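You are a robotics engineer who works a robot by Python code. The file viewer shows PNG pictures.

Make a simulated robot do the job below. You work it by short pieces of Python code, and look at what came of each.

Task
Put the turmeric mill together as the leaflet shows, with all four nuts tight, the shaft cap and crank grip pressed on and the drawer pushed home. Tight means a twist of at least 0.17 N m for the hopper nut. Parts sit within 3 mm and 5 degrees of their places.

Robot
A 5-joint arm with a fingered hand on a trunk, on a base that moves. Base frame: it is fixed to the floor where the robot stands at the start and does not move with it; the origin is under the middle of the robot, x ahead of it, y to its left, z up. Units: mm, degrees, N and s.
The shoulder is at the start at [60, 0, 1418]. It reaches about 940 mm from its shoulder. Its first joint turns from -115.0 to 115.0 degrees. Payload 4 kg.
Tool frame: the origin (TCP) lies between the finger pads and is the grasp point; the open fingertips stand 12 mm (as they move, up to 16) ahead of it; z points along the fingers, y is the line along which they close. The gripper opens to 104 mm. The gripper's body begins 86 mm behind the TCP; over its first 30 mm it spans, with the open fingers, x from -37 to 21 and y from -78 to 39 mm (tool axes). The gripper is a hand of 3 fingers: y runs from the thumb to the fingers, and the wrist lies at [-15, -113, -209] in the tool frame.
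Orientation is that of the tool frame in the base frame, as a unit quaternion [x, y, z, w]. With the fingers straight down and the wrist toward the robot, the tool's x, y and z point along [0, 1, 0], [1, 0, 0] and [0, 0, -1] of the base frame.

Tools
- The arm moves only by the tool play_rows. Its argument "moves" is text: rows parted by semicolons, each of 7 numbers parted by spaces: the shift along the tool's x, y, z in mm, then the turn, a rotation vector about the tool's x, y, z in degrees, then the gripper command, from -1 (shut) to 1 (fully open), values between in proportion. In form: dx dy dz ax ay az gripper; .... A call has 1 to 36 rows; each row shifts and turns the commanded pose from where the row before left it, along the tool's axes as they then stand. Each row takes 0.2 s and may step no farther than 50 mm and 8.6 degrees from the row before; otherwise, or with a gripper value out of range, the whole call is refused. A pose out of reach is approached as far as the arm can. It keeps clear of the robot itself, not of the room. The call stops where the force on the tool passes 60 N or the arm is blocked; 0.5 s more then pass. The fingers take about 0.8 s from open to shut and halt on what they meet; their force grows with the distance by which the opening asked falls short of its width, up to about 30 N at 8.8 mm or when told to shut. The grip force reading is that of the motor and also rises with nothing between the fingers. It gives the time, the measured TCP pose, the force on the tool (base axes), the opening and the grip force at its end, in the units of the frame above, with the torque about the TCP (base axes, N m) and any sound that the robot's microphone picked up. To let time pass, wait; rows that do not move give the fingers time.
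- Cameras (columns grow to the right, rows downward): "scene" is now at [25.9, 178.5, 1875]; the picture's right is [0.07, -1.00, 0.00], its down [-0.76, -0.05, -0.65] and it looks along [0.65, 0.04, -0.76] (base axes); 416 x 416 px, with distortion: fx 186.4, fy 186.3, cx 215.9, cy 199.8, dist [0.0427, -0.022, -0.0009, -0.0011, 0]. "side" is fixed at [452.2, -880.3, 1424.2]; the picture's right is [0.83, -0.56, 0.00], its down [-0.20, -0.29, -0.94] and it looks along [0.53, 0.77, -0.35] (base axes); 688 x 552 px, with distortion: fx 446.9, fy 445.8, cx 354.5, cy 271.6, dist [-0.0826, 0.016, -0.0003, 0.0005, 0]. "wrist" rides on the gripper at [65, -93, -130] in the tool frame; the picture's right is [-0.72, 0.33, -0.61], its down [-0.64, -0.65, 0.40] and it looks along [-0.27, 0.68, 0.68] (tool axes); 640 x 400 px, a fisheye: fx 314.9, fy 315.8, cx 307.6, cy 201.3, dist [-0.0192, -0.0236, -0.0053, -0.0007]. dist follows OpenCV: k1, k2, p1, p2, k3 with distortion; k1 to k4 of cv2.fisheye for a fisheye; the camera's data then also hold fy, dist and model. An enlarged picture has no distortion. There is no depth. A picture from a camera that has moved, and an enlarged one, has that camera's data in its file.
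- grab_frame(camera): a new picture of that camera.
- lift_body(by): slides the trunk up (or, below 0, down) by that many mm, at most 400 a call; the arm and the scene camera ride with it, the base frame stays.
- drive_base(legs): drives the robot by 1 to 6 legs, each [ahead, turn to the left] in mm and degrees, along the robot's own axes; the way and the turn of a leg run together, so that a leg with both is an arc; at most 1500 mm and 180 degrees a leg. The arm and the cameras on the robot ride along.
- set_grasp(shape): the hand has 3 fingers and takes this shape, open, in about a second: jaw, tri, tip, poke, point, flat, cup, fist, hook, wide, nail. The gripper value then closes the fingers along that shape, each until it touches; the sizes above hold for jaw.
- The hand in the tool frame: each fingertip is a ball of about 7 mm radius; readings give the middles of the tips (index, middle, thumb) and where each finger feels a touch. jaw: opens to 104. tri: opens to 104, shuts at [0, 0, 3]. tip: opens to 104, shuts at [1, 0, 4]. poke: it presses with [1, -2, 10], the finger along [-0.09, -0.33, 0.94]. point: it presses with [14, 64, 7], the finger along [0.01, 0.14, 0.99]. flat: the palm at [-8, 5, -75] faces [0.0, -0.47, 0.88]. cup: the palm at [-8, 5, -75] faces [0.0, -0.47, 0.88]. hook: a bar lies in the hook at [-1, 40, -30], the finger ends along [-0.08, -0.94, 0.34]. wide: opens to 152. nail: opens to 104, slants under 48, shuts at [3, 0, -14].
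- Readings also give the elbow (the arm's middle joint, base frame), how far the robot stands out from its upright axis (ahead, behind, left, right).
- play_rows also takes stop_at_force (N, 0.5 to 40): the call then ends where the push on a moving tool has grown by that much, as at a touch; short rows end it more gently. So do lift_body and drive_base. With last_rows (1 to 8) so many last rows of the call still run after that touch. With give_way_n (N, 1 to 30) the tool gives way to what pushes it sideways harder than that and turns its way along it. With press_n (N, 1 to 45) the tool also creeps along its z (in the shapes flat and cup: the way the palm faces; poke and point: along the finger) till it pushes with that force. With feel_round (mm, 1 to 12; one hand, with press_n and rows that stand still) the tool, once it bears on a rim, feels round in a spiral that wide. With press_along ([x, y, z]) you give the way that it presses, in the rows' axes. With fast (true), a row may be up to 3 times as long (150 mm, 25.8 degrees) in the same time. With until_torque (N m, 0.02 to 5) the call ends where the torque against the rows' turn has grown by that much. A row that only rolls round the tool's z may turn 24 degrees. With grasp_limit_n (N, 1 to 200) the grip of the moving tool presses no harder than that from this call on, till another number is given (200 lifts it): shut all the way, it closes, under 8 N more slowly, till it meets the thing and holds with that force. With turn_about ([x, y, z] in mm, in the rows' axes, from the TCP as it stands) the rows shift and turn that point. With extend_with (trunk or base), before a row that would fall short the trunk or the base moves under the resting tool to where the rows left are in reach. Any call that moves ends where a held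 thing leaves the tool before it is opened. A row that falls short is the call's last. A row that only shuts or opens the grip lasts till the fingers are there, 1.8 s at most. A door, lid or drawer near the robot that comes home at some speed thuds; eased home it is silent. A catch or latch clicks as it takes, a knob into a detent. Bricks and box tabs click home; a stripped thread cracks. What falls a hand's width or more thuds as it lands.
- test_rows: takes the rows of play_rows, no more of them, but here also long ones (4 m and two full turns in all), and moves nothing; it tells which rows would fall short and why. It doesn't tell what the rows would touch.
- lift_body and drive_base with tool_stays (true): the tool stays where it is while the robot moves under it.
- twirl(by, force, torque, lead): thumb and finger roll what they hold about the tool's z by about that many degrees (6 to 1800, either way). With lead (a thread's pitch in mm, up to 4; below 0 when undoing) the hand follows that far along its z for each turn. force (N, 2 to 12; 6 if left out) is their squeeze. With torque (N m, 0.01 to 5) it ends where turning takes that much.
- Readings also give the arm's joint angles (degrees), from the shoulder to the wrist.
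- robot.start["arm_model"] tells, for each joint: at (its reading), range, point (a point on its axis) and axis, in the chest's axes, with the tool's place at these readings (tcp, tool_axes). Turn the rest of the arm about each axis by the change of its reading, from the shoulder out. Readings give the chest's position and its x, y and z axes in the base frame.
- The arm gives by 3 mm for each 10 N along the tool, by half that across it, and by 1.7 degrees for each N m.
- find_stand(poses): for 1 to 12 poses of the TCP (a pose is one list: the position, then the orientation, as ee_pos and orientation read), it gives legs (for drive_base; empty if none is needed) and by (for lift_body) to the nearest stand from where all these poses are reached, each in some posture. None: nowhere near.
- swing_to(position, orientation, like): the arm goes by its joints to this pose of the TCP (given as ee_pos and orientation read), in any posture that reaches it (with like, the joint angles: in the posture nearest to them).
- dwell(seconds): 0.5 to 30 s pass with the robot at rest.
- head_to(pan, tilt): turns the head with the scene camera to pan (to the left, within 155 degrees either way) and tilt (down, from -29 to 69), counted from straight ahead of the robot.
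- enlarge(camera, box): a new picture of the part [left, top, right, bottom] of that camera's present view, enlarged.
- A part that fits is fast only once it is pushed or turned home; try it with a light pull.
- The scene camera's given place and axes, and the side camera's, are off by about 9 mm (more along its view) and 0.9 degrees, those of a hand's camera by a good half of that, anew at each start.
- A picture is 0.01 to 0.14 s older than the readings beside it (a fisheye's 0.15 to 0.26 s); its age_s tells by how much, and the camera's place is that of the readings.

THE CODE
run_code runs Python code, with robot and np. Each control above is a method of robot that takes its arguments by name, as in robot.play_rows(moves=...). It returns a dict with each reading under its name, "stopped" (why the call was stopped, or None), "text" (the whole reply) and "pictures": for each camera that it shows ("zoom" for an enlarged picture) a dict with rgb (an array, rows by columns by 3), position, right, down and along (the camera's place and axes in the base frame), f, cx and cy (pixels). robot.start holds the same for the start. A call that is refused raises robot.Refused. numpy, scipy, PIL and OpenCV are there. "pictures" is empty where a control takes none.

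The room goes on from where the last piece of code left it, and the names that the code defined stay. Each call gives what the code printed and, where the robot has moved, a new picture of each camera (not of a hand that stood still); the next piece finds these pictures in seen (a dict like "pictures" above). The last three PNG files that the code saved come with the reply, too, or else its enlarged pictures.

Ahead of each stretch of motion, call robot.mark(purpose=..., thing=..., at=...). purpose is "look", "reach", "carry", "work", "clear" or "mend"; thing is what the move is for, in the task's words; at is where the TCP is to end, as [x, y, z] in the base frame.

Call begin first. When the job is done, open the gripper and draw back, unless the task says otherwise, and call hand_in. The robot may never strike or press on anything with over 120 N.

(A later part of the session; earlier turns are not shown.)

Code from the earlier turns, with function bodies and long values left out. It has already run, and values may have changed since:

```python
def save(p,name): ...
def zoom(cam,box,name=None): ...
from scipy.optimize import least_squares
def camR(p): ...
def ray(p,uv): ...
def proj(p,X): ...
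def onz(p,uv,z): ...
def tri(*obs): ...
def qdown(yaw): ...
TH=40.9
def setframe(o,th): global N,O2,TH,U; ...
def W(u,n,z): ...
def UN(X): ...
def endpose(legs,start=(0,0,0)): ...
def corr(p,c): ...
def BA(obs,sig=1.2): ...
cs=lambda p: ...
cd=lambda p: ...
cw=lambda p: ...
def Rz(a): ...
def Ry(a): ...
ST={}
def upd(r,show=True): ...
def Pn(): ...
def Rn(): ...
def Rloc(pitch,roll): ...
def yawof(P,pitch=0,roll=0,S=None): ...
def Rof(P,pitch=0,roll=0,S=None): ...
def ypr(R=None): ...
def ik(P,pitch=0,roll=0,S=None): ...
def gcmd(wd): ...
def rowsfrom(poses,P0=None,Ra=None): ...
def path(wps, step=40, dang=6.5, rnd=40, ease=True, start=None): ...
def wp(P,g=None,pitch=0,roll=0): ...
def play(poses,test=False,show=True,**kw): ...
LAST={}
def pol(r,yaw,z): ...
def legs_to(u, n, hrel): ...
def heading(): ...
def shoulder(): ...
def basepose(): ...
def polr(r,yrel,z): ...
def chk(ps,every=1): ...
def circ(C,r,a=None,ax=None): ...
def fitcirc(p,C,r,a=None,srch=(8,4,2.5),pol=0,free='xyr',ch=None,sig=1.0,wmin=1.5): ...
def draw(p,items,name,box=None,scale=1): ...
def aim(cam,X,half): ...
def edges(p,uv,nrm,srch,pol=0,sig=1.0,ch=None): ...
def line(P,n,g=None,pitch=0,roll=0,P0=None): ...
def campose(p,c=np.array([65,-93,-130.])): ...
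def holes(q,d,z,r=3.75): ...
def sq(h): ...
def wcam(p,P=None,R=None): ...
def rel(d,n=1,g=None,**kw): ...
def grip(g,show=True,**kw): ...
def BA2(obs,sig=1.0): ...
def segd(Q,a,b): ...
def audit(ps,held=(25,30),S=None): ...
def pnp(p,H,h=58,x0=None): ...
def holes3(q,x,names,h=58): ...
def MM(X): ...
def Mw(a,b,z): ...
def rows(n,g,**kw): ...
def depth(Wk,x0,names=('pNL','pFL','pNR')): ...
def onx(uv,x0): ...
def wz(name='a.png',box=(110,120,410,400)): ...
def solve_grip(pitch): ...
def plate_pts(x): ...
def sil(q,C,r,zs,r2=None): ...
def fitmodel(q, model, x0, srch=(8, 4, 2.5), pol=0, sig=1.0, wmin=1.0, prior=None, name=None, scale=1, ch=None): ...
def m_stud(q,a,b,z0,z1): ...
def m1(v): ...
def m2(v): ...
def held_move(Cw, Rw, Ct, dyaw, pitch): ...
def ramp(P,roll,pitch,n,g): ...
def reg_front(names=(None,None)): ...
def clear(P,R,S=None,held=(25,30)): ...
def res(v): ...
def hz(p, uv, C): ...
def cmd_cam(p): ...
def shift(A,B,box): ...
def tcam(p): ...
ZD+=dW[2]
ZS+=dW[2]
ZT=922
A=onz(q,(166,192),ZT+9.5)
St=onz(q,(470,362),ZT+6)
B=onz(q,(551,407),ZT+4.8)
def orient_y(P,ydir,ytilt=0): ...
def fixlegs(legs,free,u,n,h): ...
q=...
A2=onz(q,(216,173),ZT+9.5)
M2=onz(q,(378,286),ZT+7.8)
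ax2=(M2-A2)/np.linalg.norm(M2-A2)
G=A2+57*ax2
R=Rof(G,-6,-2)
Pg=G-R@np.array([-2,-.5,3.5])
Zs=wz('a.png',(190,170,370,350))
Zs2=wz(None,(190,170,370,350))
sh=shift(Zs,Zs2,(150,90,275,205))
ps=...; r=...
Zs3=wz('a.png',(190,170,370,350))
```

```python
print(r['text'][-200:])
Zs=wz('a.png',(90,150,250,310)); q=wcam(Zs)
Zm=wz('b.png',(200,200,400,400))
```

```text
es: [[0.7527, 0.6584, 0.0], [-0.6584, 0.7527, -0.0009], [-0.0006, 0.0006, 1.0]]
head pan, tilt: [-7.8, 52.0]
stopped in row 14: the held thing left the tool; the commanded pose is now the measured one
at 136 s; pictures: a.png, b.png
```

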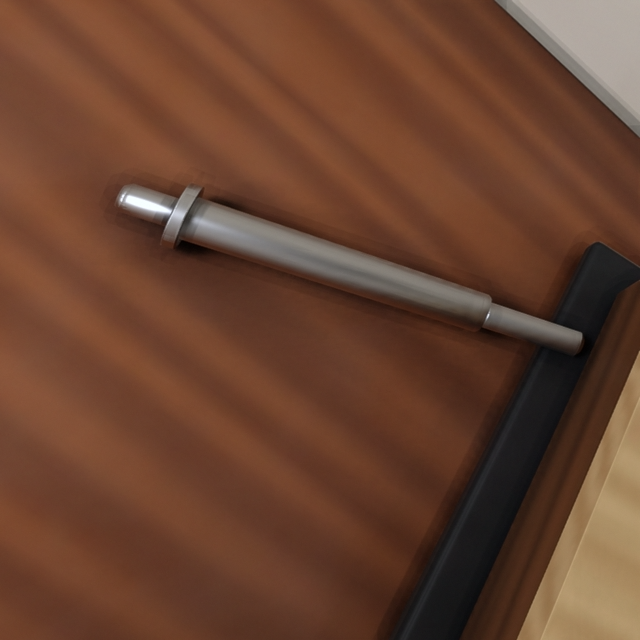

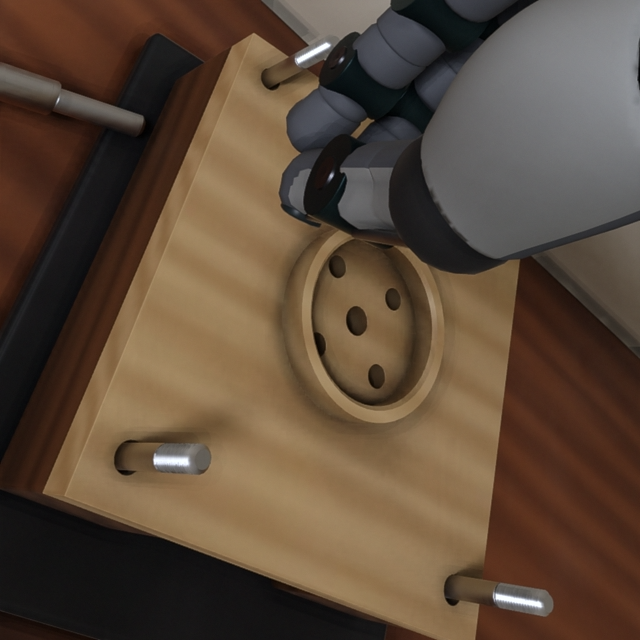

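```python
qm=wcam(Zm); print('studs',MM(onz(qm,(203,458),ZS)),MM(onz(qm,(547,603),ZS)),'hole',MM(onz(qm,(356,320),ZD)))
ZT=920.8
A=onz(q,(121,198),ZT+8.6); St=onz(q,(484,312),ZT+11.4); B=onz(q,(580,343),ZT+12.3); print(UN(A),UN(St),UN(B),np.linalg.norm(B-A),np.linalg.norm(B-St),MM(B))
ax=(B-A)/np.linalg.norm(B-A); yd=np.degrees(np.arctan2(ax[1],ax[0]))+90; print('y dir',yd-TH)
G=St-8*ax; P=np.r_[G[:2],ZT+13.6]; print(UN(G),yawof(P)-TH)
for ytilt in (-4,-6):
    pr=orient_y(P,yd,ytilt); print(pr,[(zs,clear(P,Rof(P,*pr),np.r_[shoulder()[:2],zs])[0],round(ik(P,*pr,np.r_[shoulder()[:2],zs])[1])) for zs in (1250,1300,1350,1380,1418)])
pr=[-6,0]; print(pr,[(zs,clear(P,Rof(P,*pr),np.r_[shoulder()[:2],zs])[0],round(ik(P,*pr,np.r_[shoulder()[:2],zs])[1])) for zs in (1250,1300,1350,1380,1418)])
```

```text
studs [ -57.48  -57.23 1022.7 ] [  58.72  -57.23 1022.7 ] hole [  1.25   0.67 986.2 ]
[453.08 473.89 929.4 ] [542.49 511.78 932.2 ] [572.88 524.37 933.1 ] 130.0589879436211 32.908665231047976 [-73.79  46.92 933.1 ]
y dir 22.85139917121132
[535.12 508.67 931.97] 2.96039110085934
[ -1.79 -23.6 ] [(1250, 6.1, 640), (1300, 11.6, 650), (1350, 13.9, 663), (1380, 13.3, 673), (1418, 8.4, 687)]
[ -3.92 -23.53] [(1250, 8.7, 648), (1300, 14.1, 657), (1350, 16.1, 670), (1380, 14.8, 679), (1418, 6.6, 693)]
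[-6, 0] [(1250, 9.7, 652), (1300, 15.1, 662), (1350, 16.6, 674), (1380, 14.5, 684), (1418, -0.2, 697)]
at 136 s; pictures: none, as the robot has not moved
```

```python
robot.mark(purpose='mend',thing='shaft',at=list(P))
r=upd(robot.set_grasp(shape='tip')); ST['g']=1.0
PR=(-4.2,-20.); PG=G-Rof(P,*PR)@np.array([.5,-.7,2.7])
ps=path([wp(np.r_[PG[:2],1055],pitch=PR[0],roll=PR[1],g=gcmd(40)),wp(np.r_[PG[:2],PG[2]+70+26],pitch=PR[0],roll=PR[1],g=gcmd(28))],rnd=20,step=25)
if audit(ps,(14,20)):
    play(ps); r=upd(robot.lift_body(by=-70)); print(r['fingertips'],clear(Pn(),Rn()))
    Zs=wz('a.png',(130,130,370,370)); q=wcam(Zs); draw(q,[np.array([A,St,B])],'a.png')
```

```text
t137 P [1142.8   41.1 1060.4] UN [ 584.37  479.34 1060.4 ] ypr [40.27 -1.7  -3.48] F [ 0.6  0.5 -0.2] w 94.3 g 0.0 stop None
rows 6 leaflet gap 97 fore at [ 534.78  509.58 1030.64] D 623..665 wall 26
t139 P [1132.5   99.7 1030.8] UN [ 533.42  510.06 1030.8 ] ypr [ 45.05  -4.16 -19.96] F [ 0.  -0.2  0.6] w 34.7 g 3.5 stop None
t140 P [1134.6   98.3  962.2] UN [535.85 510.73 962.2 ] ypr [ 45.05  -4.16 -19.96] F [ 0.3 -0.1 -0.2] w 26.5 g 0.1 stop None
[[0.0, 21.1, 3.7], [-8.5, -4.0, -46.9], [1.0, -22.7, 2.8]] (38.2, 'fore')
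at 140 s; pictures: scene, wrist, side, a.png
```

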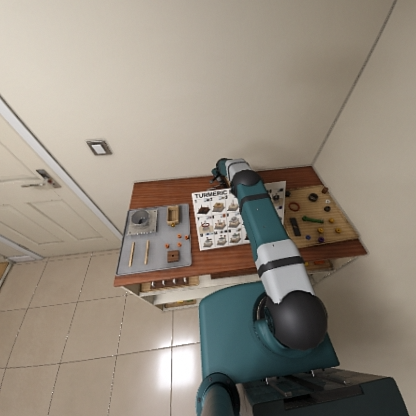

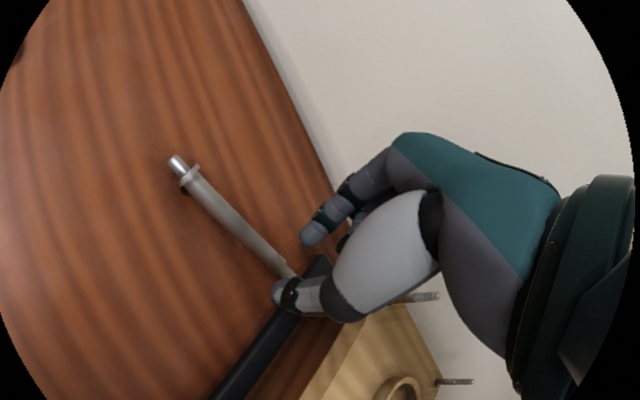

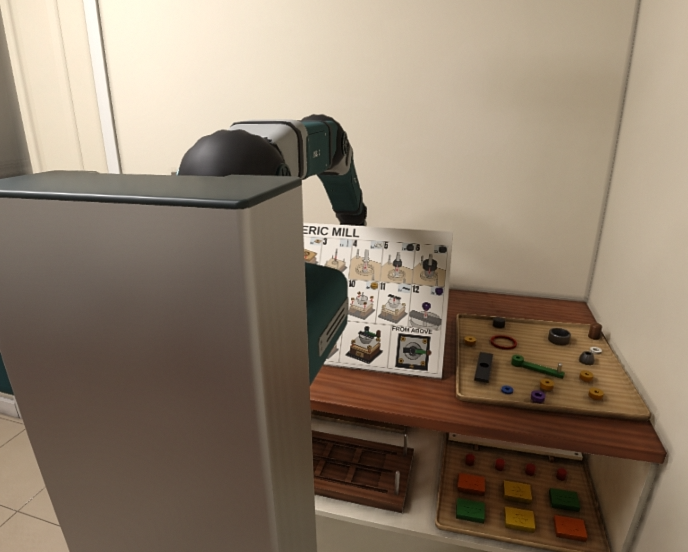

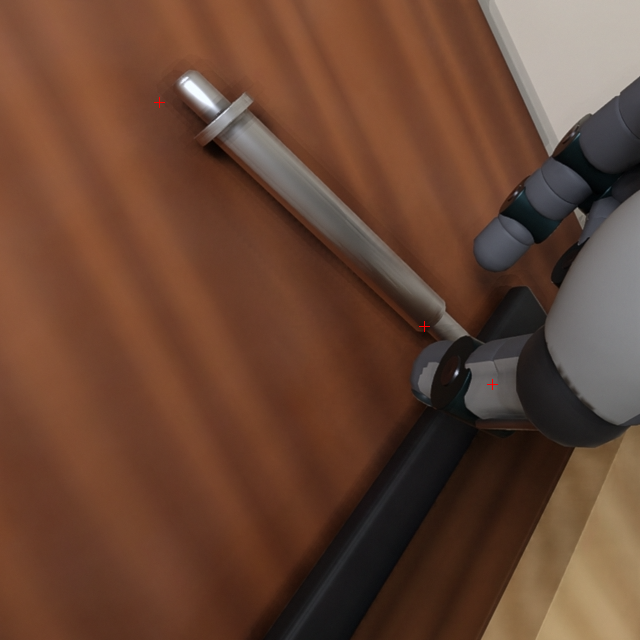

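```python
Zs2=wz(None,(130,130,370,370)); print(shift(Zs,Zs2,(165,60,265,160)),ST['time_s'],Zs2.get('age_s'))
q=wcam(Zs2)
A=onz(q,(186,79),ZT+8.6); St=onz(q,(432,315),ZT+11.4); print(UN(A),UN(St),np.linalg.norm(St-A))
ax=(St-A)/np.linalg.norm(St-A); yd=np.degrees(np.arctan2(ax[1],ax[0]))+90; print('y dir',yd-TH)
print('black corner',MM(onz(q,(514,288),929)),'deck edge',MM(onz(q,(600,400),ZD-14)))
```

```text
(np.int64(0), np.int64(0), 1.0) 140.2 0.206
[449.78 483.13 929.4 ] [541.42 516.21 932.2 ] 97.46706679908502
y dir 19.850094478490696
black corner [-85.36  81.44 929.  ] deck edge [-67.   47.2 972.2]
at 140 s; pictures: 241_zoom.png
```

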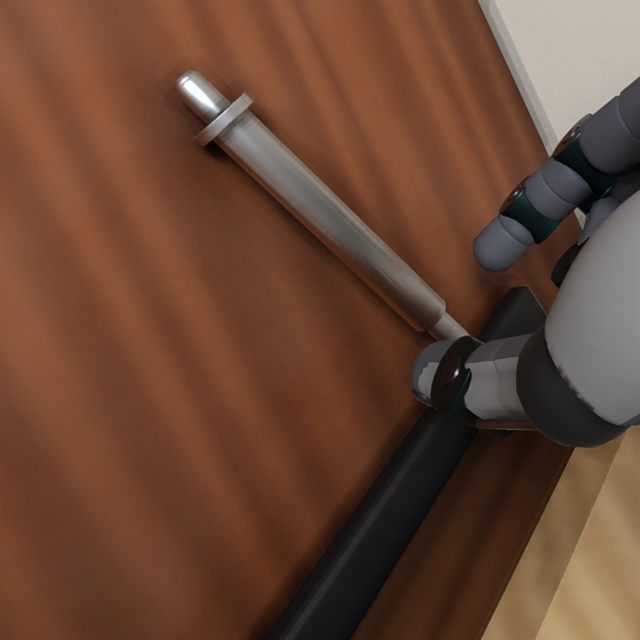

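```python
G=St-8*ax; PR=(-4.6,-19.); PG=G-Rof(G,*PR)@np.array([.5,-.7,2.7]); print(UN(PG),clear(PG,Rof(PG,*PR)))
play(path([wp(PG+[0,0,7],pitch=PR[0],roll=PR[1],g=gcmd(24))],step=12))
r=play(line(Pn()+[0,0,-11],8,gcmd(24),pitch=PR[0],roll=PR[1]),stop_at_force=1.5); print(r['fingertips'],r.get('touch'))
Zs=wz('a.png',(140,130,370,360)); q=wcam(Zs)
if r.get('touch') and r['touch'][0] is not None:
    ct=Pn()+Rn()@np.array(r['touch'][0]); print('table at',ct[2],'line at',(Pn()+Rn()@np.array([.5,-.7,3.05]))[2]-ct[2],'over the table')
```

```text
[533.59 514.43 934.63] (13.8, 'fore')
t141 P [1133.9  102.8  941.9] UN [532.   513.15 941.9 ] ypr [ 45.23  -4.55 -18.99] F [ 0.4 -0.5  0.5] w 23.0 g 0.0 stop None
t143 P [1134.8  102.9  935.5] UN [532.52 513.9  935.5 ] ypr [ 45.08  -4.49 -19.18] F [-0.8  0.   0.4] w 22.6 g 0.2 stop stopped in row 7: the force on the tool changed by as much as was asked; the commanded pose now lies on the row's line, as far along as the tool got
[[0.2, 18.8, 4.1], [-8.5, -4.0, -46.9], [-0.6, -19.2, 3.4]] [[2.9, 20.4, 12.6], None, None]
table at 920.5693748987886 line at 11.927957720150971 over the table
at 143 s; pictures: scene, wrist, side, a.png
```

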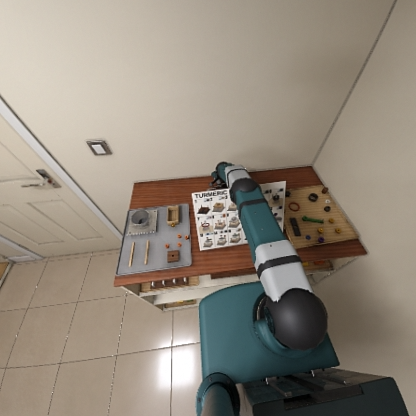

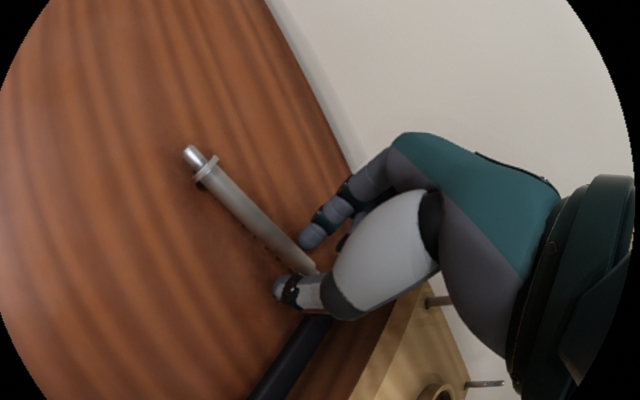

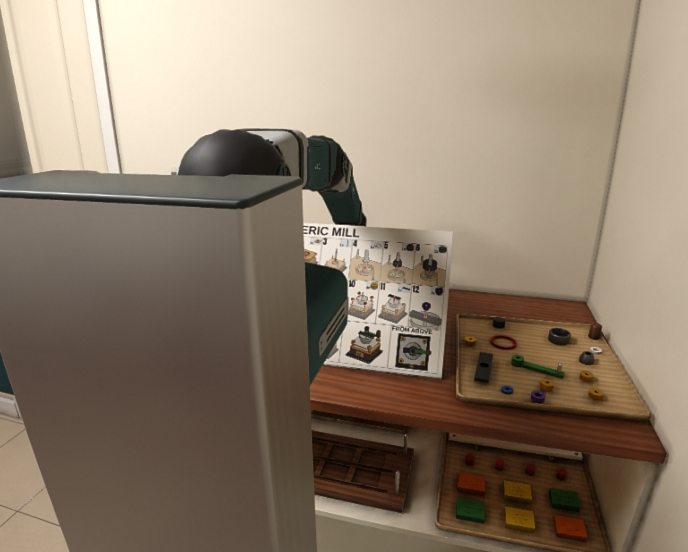

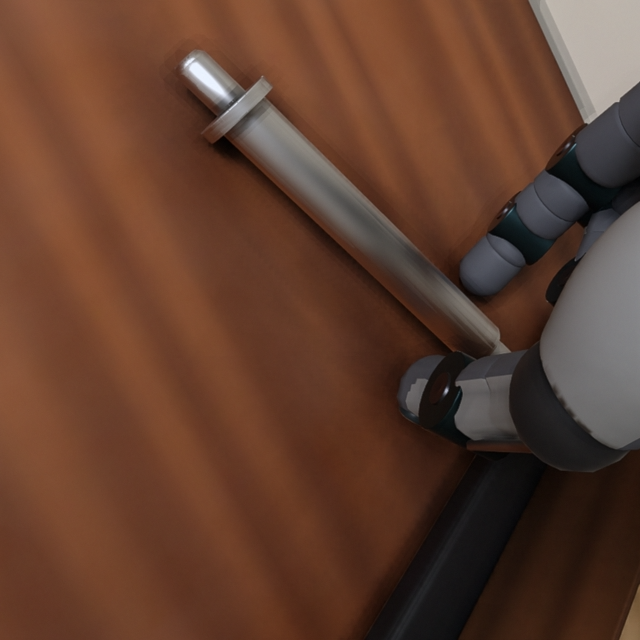

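```python
r=rows(5,gcmd(15),press_n=2.5)
r=rows(6,-1,grasp_limit_n=6)
Zs=wz('a.png',(250,200,370,320)); q=wcam(Zs)
T_=[np.array(r['touch'][0]),np.array(r['touch'][2])]; print(T_)
```

```text
t145 P [1135.4  100.8  932.8] UN [534.49 512.97 932.8 ] ypr [ 45.15  -4.58 -18.81] F [-0.2 -0.1  2.4] w 16.7 g 6.2 stop None
tips [[1.1, 11.1, 2.8], [-8.1, -4.1, -52.5], [-0.3, -13.3, 2.1]] touch [[3.7, 11.0, 10.2], None, None]
t146 P [1135.7  102.6  933. ] UN [533.33 514.38 933.  ] ypr [ 45.07  -4.38 -19.07] F [0.3 0.6 2.8] w 11.4 g 6.4 stop None
tips [[0.4, 8.2, 2.4], [-7.8, -1.9, -57.9], [0.5, -12.1, 2.2]] touch [[2.1, 7.9, 5.5], None, [-0.5, -5.4, 1.3]]
[array([2.1, 7.9, 5.5]), array([-0.5, -5.4,  1.3])]
at 146 s; pictures: scene, wrist, side, a.png
```

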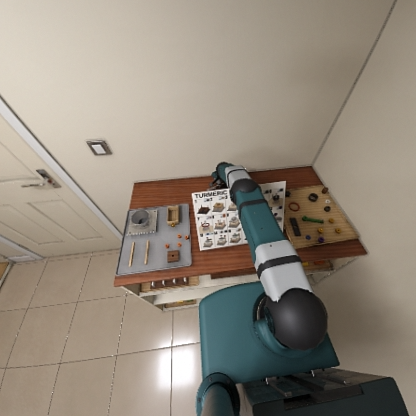

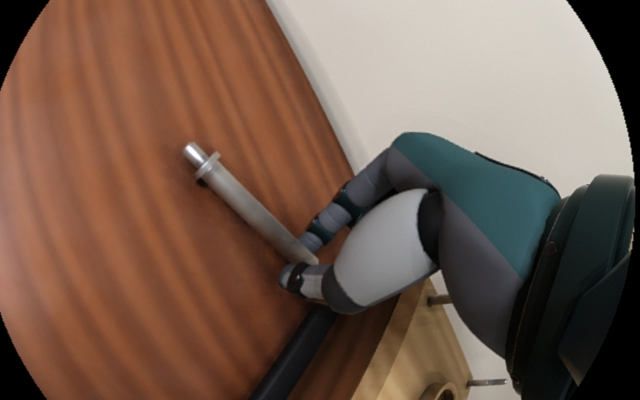

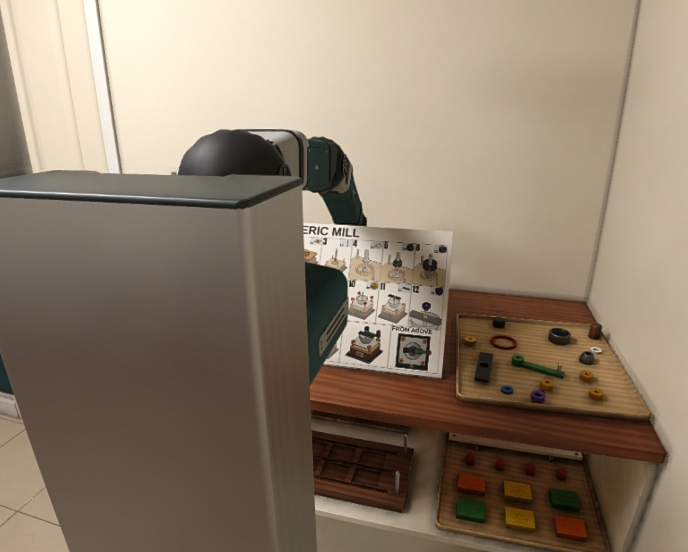

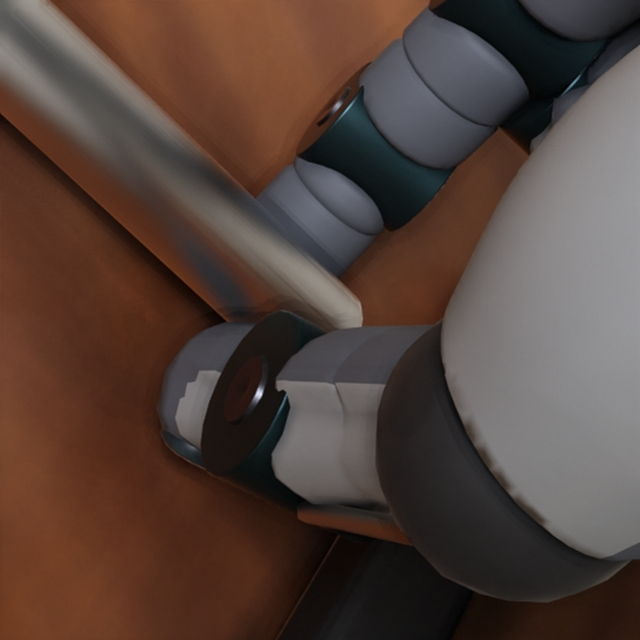

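```python
def dmove(d,n=1,g=None,**kw):
    g=ST['g'] if g is None else g; v=Rn().T@np.array(d,float)/n
    r=robot.play_rows(moves='; '.join(['%.3f %.3f %.3f 0 0 0 %.3f'%(*v,g)]*n),**kw); ST['g']=g; LAST['r']=r; upd(r); print('tips',r['fingertips'],'touch',r.get('touch')); return r
r=dmove([0,0,4],2)
TT=[r['touch']]; FT=[r['fingertips']]
Zs=wz('a.png',(160,130,340,310)); qt_=tcam(Zs)
def cyl_sil(q,A,B,r,n=30):
    t=np.linspace(0,1,n)[:,None]; C=A+(B-A)*t; a=(B-A)/np.linalg.norm(B-A); v=C-q['position']; v=v-(v@a)[:,None]*a; L=np.linalg.norm(v,axis=1)[:,None]; v/=L; s=np.cross(a,v); k=r/L
    return [C+r*(sg*np.sqrt(1-k*k)*s-k*v) for sg in (1,-1)]
At,Gt=Rn().T@(A-Pn()),Rn().T@(G-Pn()); print(At,Gt)
for y0 in (-2,-1,0):
    def mod(v):
        g=np.array([.5,y0,v[0]]); a=At+[0,v[1],0]; a=g+(a-g); return cyl_sil(qt_,g+(a-g)*.12,g+(a-g)*.75,6)
    print(y0,fitmodel(qt_,mod,[1.,0.],srch=(22,8,4),sig=1.5,name='a.png'))
```

```text
t147 P [1135.1  101.1  935.2] UN [534.07 512.94 935.2 ] ypr [ 45.21  -4.85 -18.84] F [ 0.1  0.8 -0.4] w 11.4 g 6.0 stop None
tips [[0.4, 8.2, 2.4], [-7.8, -1.9, -57.9], [0.5, -12.1, 2.2]] touch [[0.9, 4.1, 1.6], None, [0.2, -6.3, 1.1]]
[89.07  0.17 -9.73] [0.53 0.92 3.1 ]
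-2 (array([-3.29, -0.95]), 0.36, 60)
-1 (array([-1.96, -0.97]), 0.28, 60)
0 (array([-0.63, -0.98]), 0.22, 60)
at 147 s; pictures: scene, wrist, side, a.png
```

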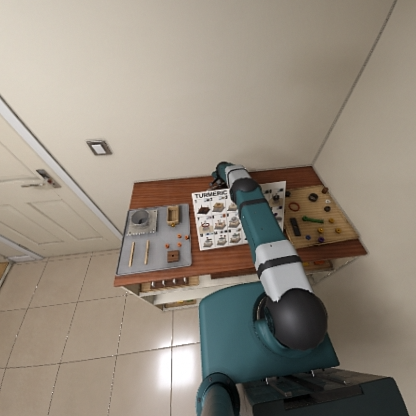

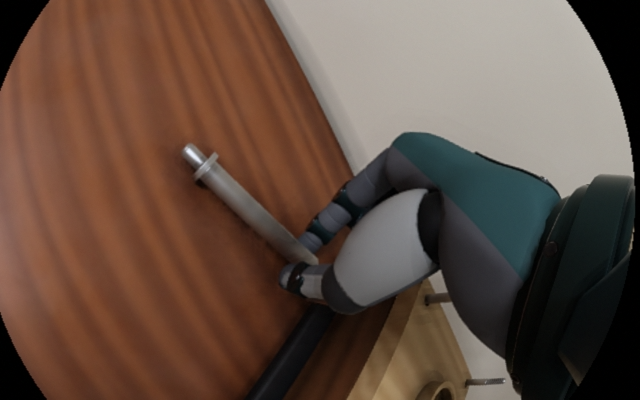

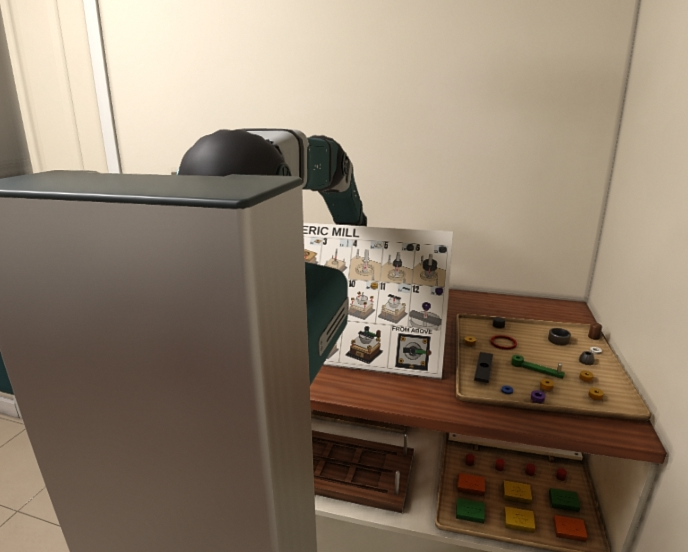

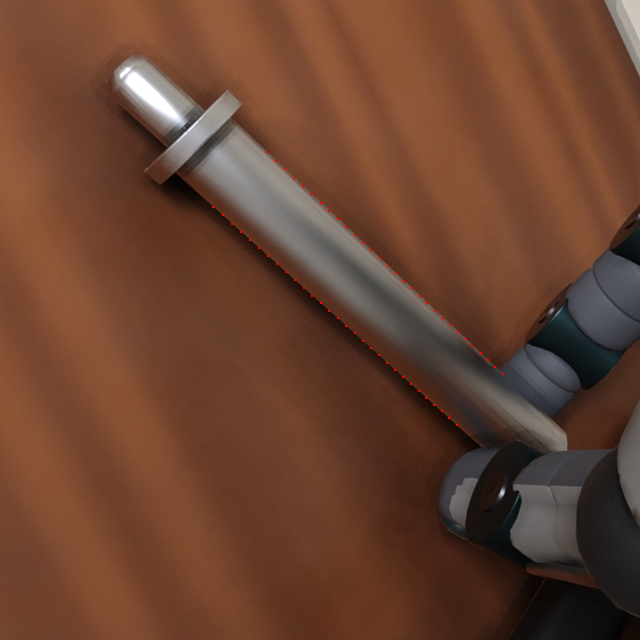

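```python
def shaft_z(y0=-1.1,name=None):
    Z=wz(name,(160,130,340,310)); qq=tcam(Z)
    def mod(v):
        g=np.array([.5,y0,v[0]]); a=At+[0,v[1],v[0]+2.1]; return cyl_sil(qq,g+(a-g)*.12,g+(a-g)*.75,6)
    return fitmodel(qq,mod,[0.,0.],srch=(22,8,4),sig=1.5,name=name)
r=dmove([0,0,-1.0],1)
r=rows(3,gcmd(15))
print(shaft_z())
r=rows(6,-1,grasp_limit_n=6)
print(shaft_z(name='a.png'))
```

```text
t148 P [1135.2  101.2  935.2] UN [534.06 513.08 935.2 ] ypr [ 45.02  -4.79 -19.05] F [ 0.4 -0.3 -1.1] w 11.4 g 6.1 stop None
tips [[0.4, 8.2, 2.4], [-7.8, -1.9, -57.9], [0.5, -12.1, 2.2]] touch [[1.0, 5.1, 0.9], None, [0.7, -5.9, 0.3]]
t149 P [1135.2  101.4  934.7] UN [533.91 513.21 934.7 ] ypr [ 45.21  -4.85 -18.84] F [-0.5  0.2 -1.2] w 14.9 g 0.1 stop None
tips [[0.7, 12.1, 3.1], [-7.8, -1.9, -57.9], [-0.1, -14.2, 2.0]] touch None
(array([-0.05,  0.22]), 0.18, 59)
t150 P [1135.8  100.9  933.5] UN [534.68 513.34 933.5 ] ypr [ 45.21  -4.85 -18.84] F [-0.8 -0.2 -0.3] w 8.1 g 5.8 stop None
tips [[1.4, 9.6, 4.1], [-9.7, -3.2, -54.7], [-0.2, -11.3, 3.0]] touch [[1.0, 5.6, 2.3], None, [-0.3, -6.4, 2.1]]
(array([-1.88, -0.86]), 0.3, 58)
at 150 s; pictures: scene, wrist, side, a.png
```

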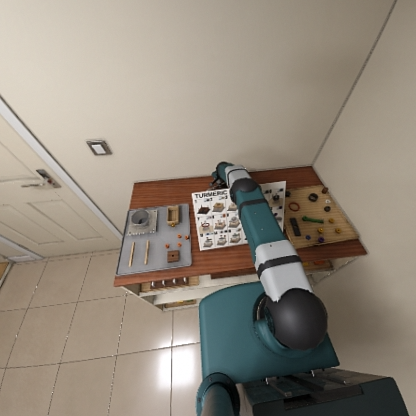

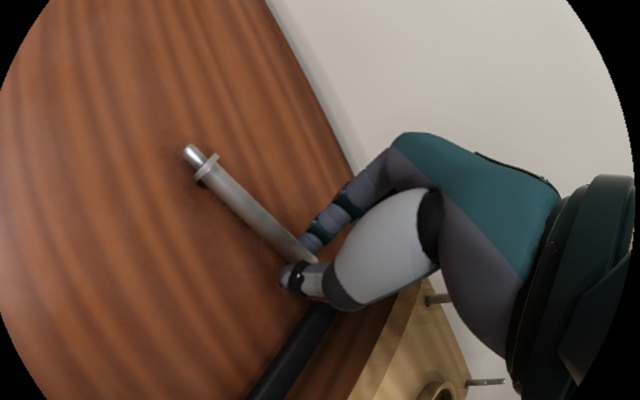

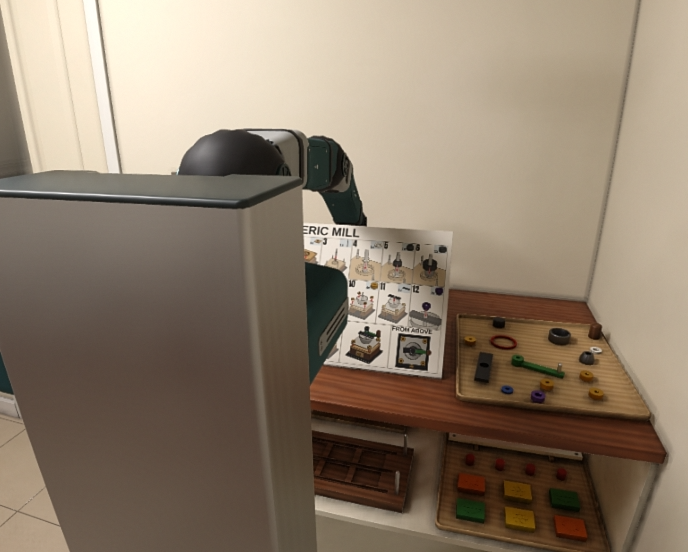

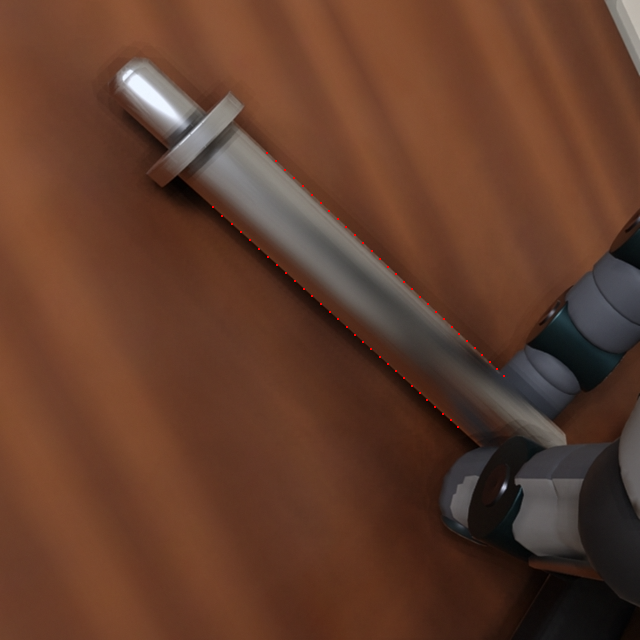

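```python
TT=[];FT=[]
for k in range(3):
    r=dmove([0,0,5],2); TT.append([r['touch'][0],r['touch'][2]]); FT.append([r['fingertips'][0],r['fingertips'][2]])
print(np.mean(TT,0),np.mean(FT,0))
wz('a.png',(160,130,360,330))
```

```text
t151 P [1135.6  101.5  939.9] UN [534.1  513.58 939.9 ] ypr [ 45.02  -4.79 -19.05] F [ 0.   0.4 -0.3] w 8.0 g 6.6 stop None
tips [[1.4, 9.6, 4.1], [-9.3, -2.2, -58.3], [-0.2, -11.3, 3.0]] touch [[0.5, 4.7, 2.0], None, [0.4, -6.7, 2.2]]
t152 P [1134.7  101.5  944. ] UN [533.51 512.9  944.  ] ypr [ 45.21  -4.85 -18.84] F [-0.9  0.5  0.1] w 8.0 g 6.0 stop None
tips [[1.4, 9.6, 4.1], [-9.3, -2.2, -58.3], [-0.2, -11.3, 3.0]] touch [[0.8, 4.5, 2.2], None, [0.1, -5.3, 2.2]]
t153 P [1136.5  101.   949. ] UN [535.07 513.93 949.  ] ypr [ 45.02  -4.79 -19.05] F [ 0.7 -0.3 -1.3] w 8.0 g 5.7 stop None
tips [[1.4, 9.6, 4.1], [-9.3, -2.2, -58.3], [-0.2, -11.3, 3.0]] touch [[1.5, 5.2, 2.1], None, [-0.1, -5.6, 1.2]]
[[ 0.93  4.8   2.1 ]
 [ 0.13 -5.87  1.87]] [[  1.4   9.6   4.1]
 [ -0.2 -11.3   3. ]]
at 153 s; pictures: scene, wrist, side, a.png
```

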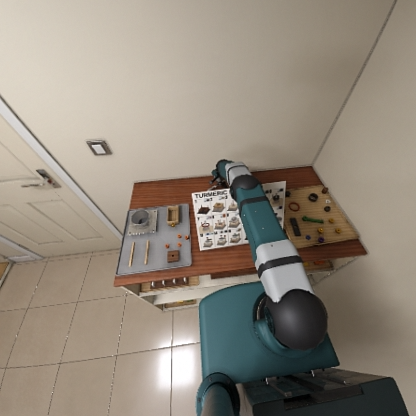

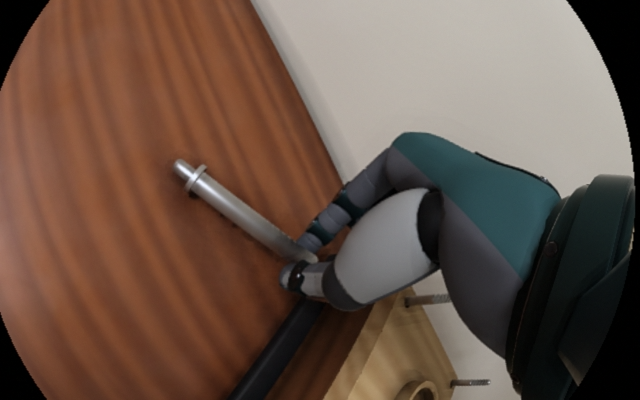

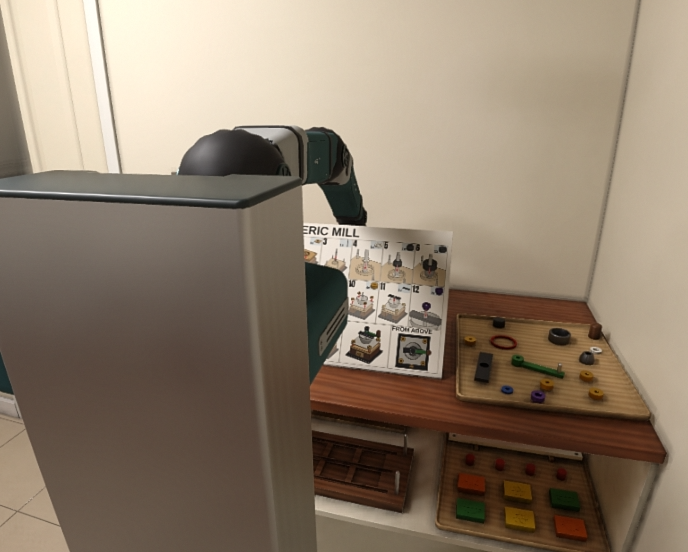

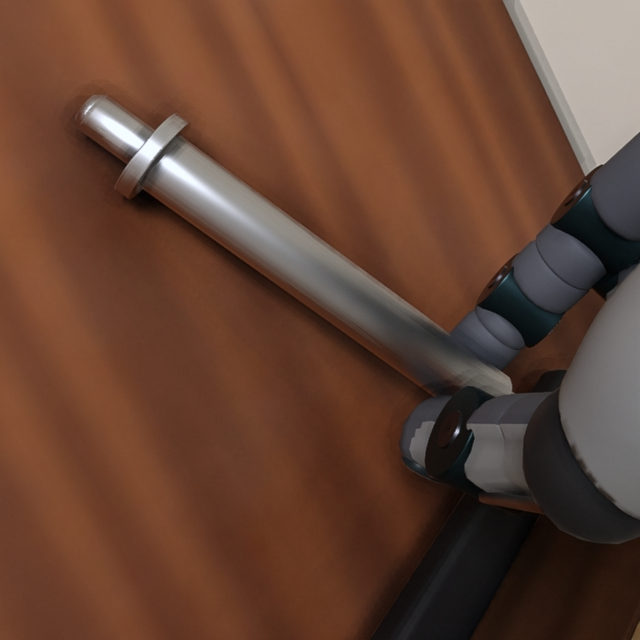

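```python
r=dmove([0,0,-13.2],3)
r=rows(3,gcmd(15))
r=rows(5,-1,grasp_limit_n=6)
print(shaft_z(name='a.png'))
```

```text
t154 P [1136.1  100.3  936. ] UN [535.33 513.17 936.  ] ypr [ 45.21  -4.85 -18.84] F [ 0.8 -0.8 -0.1] w 7.8 g 5.5 stop None
tips [[1.4, 9.6, 4.1], [-9.1, -2.4, -57.3], [-0.3, -11.4, 3.1]] touch [[1.6, 5.3, 2.2], None, [-0.9, -6.1, 1.7]]
t155 P [1136.   100.2  936.5] UN [535.34 513.03 936.5 ] ypr [ 45.21  -4.85 -18.84] F [ 0.  -0.5 -0.3] w 16.4 g 0.1 stop None
tips [[-0.4, 15.7, 4.3], [-9.5, -4.3, -51.9], [-0.4, -15.2, 3.1]] touch None
t157 P [1136.   100.2  936.3] UN [535.34 513.03 936.3 ] ypr [ 45.21  -4.85 -18.84] F [ 0.  -0.9  0.2] w 8.8 g 5.6 stop None
tips [[1.2, 10.4, 4.1], [-7.0, -2.9, -56.3], [0.6, -12.8, 2.4]] touch [[1.5, 4.9, 3.1], None, [0.6, -6.7, 1.9]]
(array([ 1.33, -1.1 ]), 0.25, 60)
at 157 s; pictures: scene, wrist, side, a.png
```

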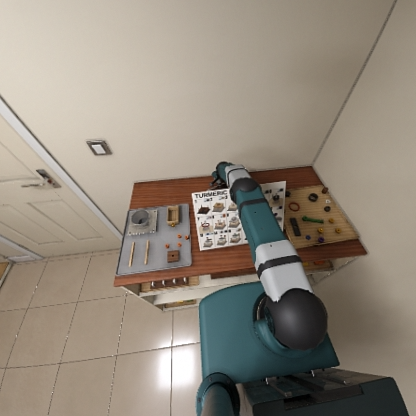

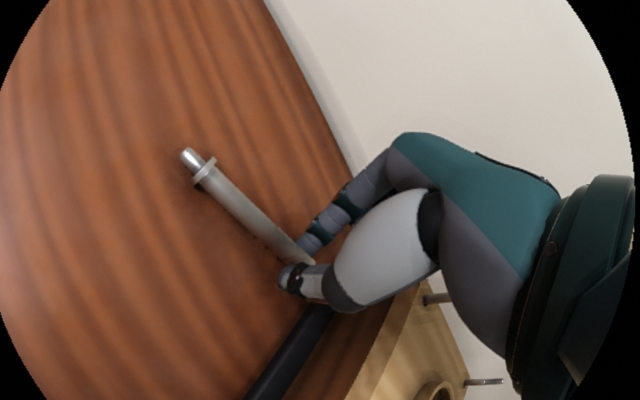

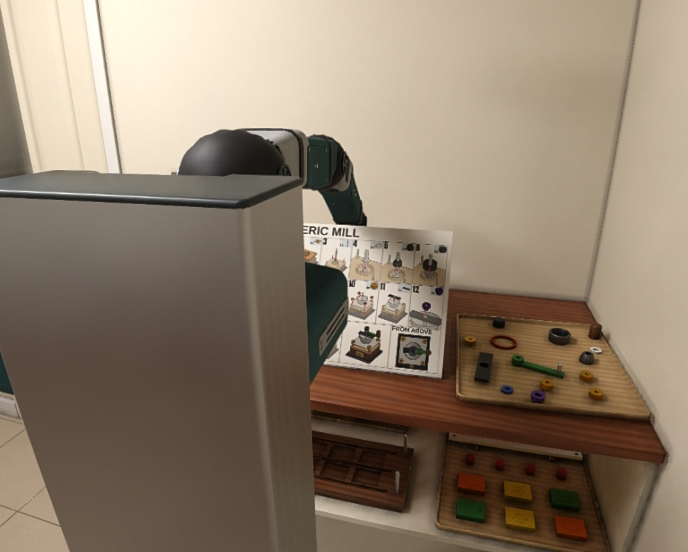

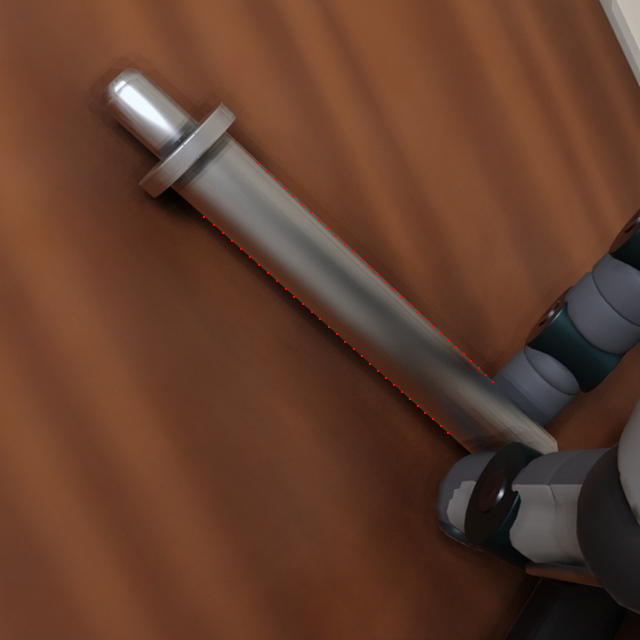

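```python
robot.mark(purpose='mend',thing='shaft',at=list(Pn()+[0,0,100]))
TT=[]
r=dmove([0,0,14],4); TT.append([r['touch'][0],r['touch'][2]])
r=play(ramp(Pn()+[0,0,26]-4*U,-12,-2,6,-1)); print(r['fingertips'],r.get('touch')); TT.append([r['touch'][0],r['touch'][2]])
print(np.mean(TT,0))
wz('a.png',(160,130,360,330))
```

```text
t158 P [1135.1  101.4  948.9] UN [533.84 513.14 948.9 ] ypr [ 45.02  -4.79 -19.05] F [-0.7 -0.2 -0.7] w 8.5 g 5.4 stop None
tips [[1.2, 10.4, 4.1], [-7.9, -1.7, -59.0], [0.6, -12.8, 2.4]] touch [[1.3, 4.9, 3.4], None, [0.7, -7.3, 1.8]]
t160 P [1131.8  105.1  976.2] UN [528.89 513.08 976.2 ] ypr [ 45.08  -1.84 -11.84] F [ 0.1  0.  -0.4] w 8.4 g 5.9 stop None
[[1.2, 10.4, 4.1], [-7.9, -1.7, -59.0], [0.1, -11.1, 3.1]] [[2.0, 4.7, 2.9], None, [1.0, -7.2, 1.3]]
[[ 1.65  4.8   3.15]
 [ 0.85 -7.25  1.55]]
at 160 s; pictures: scene, wrist, side, a.png
```

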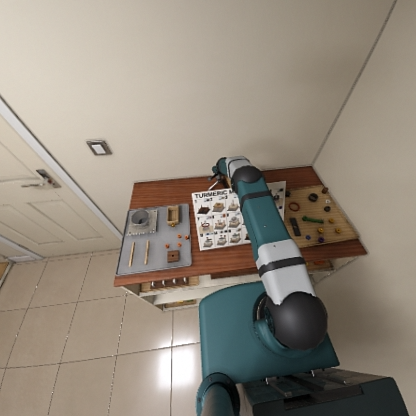

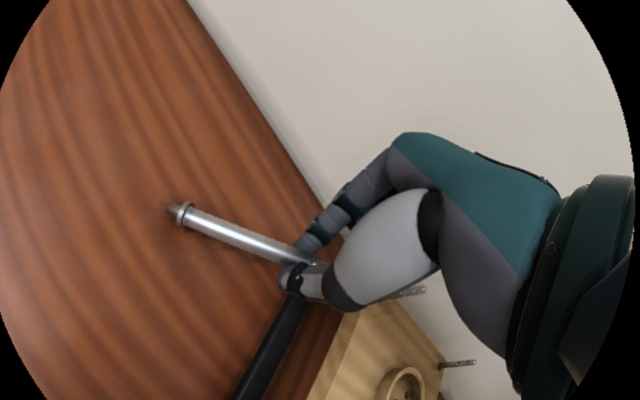

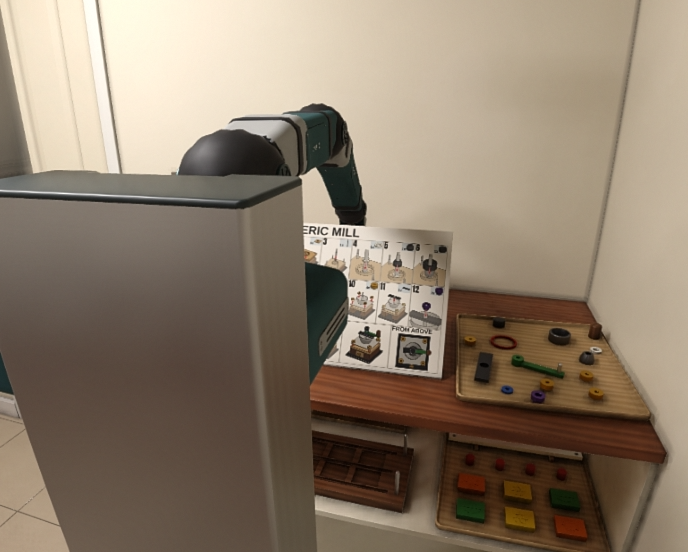

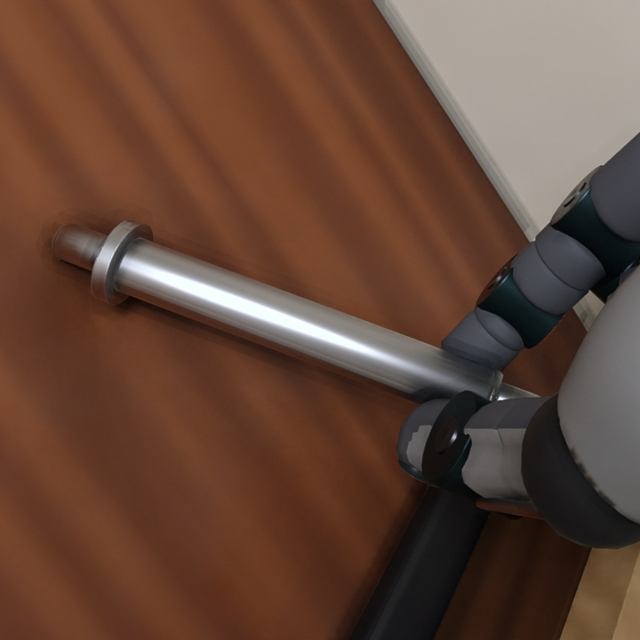

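```python
r=play(ramp(Pn()+[0,0,26]-16*U,-5,1,6,-1)); print(r['fingertips'],r.get('touch'))
if r.get('touch') and r['touch'][0] is not None:
    r=play(ramp(Pn()+[0,0,16]-10*U,0,3,6,-1)); print(r['fingertips'],r.get('touch'))
Zh=wz('a.png',(180,180,360,360))
```

```text
t161 P [1121.2  116.3 1001.9] UN [ 513.48  512.44 1001.9 ] ypr [45.75  0.79 -5.18] F [-0.2  0.1  0.2] w 7.6 g 5.8 stop None
[[1.2, 10.4, 4.1], [-7.9, -1.7, -59.0], [0.1, -11.1, 3.1]] [[2.1, 4.7, 3.0], None, [1.8, -6.3, 1.4]]
t163 P [1115.4  125.  1018. ] UN [ 503.11  513.78 1018.  ] ypr [46.37  3.19  0.07] F [ 0.3  0.1 -1. ] w 7.6 g 5.8 stop None
[[1.2, 10.4, 4.1], [-7.9, -1.7, -59.0], [0.1, -11.1, 3.1]] [[2.7, 4.8, 3.2], None, [2.2, -6.0, 1.6]]
at 163 s; pictures: scene, wrist, side, a.png
```

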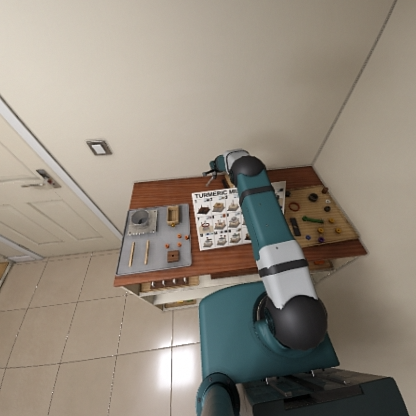

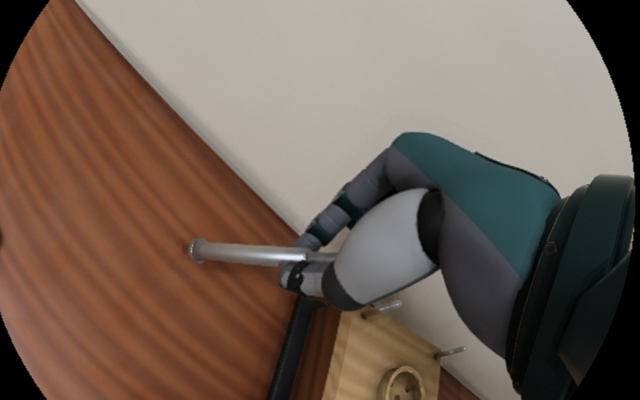

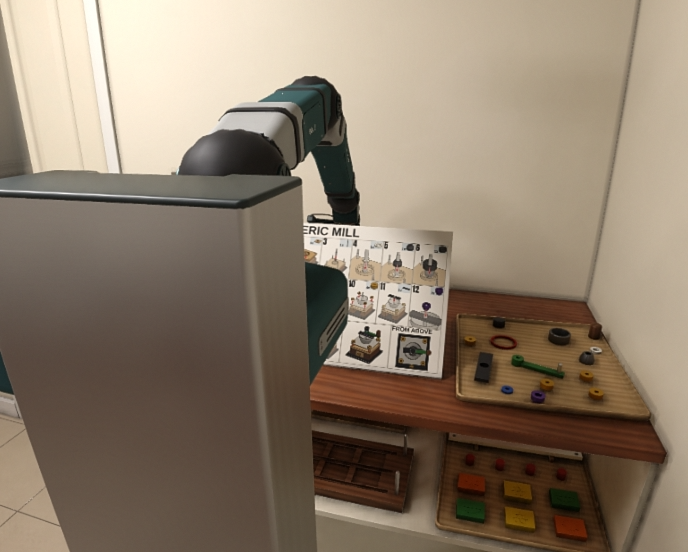

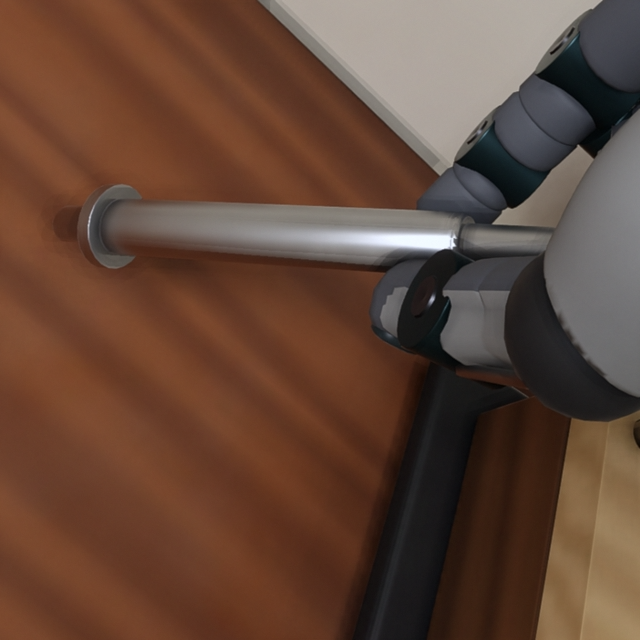

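```python
qq=tcam(Zh)
def shaft_model(qq,v,L=None):
    # v: x offset at the pinch, tilt about y (deg), tilt about x (deg), distance pinch to flange top
    g=np.array([v[0],-0.7,3.0]); d=np.array([np.tan(np.radians(v[1])),np.tan(np.radians(v[2])),1.]); d/=np.linalg.norm(d)
    e1=np.cross([0,1,0],d); e1/=np.linalg.norm(e1); e2=np.cross(d,e1); return g,d,e1,e2
def fit_shaft(Z,v0,name=None,srch=(14,6,3)):
    qq=tcam(Z)
    def mod(v):
        g,d,e1,e2=shaft_model(qq,v); F=g+d*v[3]; w=qq['position']-F; a0=np.degrees(np.arctan2(w@e2,w@e1))
        return cyl_sil(qq,g+d*18,g+d*(v[3]-8),6)+[circ(F,9,a0+np.linspace(-125,125,40),(e1,e2)),circ(g+d*(v[3]-81),5.7,a0+np.linspace(-50,50,12),(e1,e2))]
    return fitmodel(qq,mod,v0,srch=srch,sig=1.3,name=name,scale=1.4)
def res(v):
    g,d,e1,e2=shaft_model(qq,v); return np.r_[proj(qq,g+d*v[3])-[112,227],proj(qq,g+d*(v[3]-81))-[474,237]]
v=least_squares(res,[2,20,0,73]).x; print(v)
print(fit_shaft(Zh,v,'a.png',srch=(6,4,3)))
```

```text
[ 7.35 34.72 -6.58 68.05]
(array([ 5.35, 34.41, -4.43, 69.97]), 0.19, 103)
at 163 s; pictures: a.png
```

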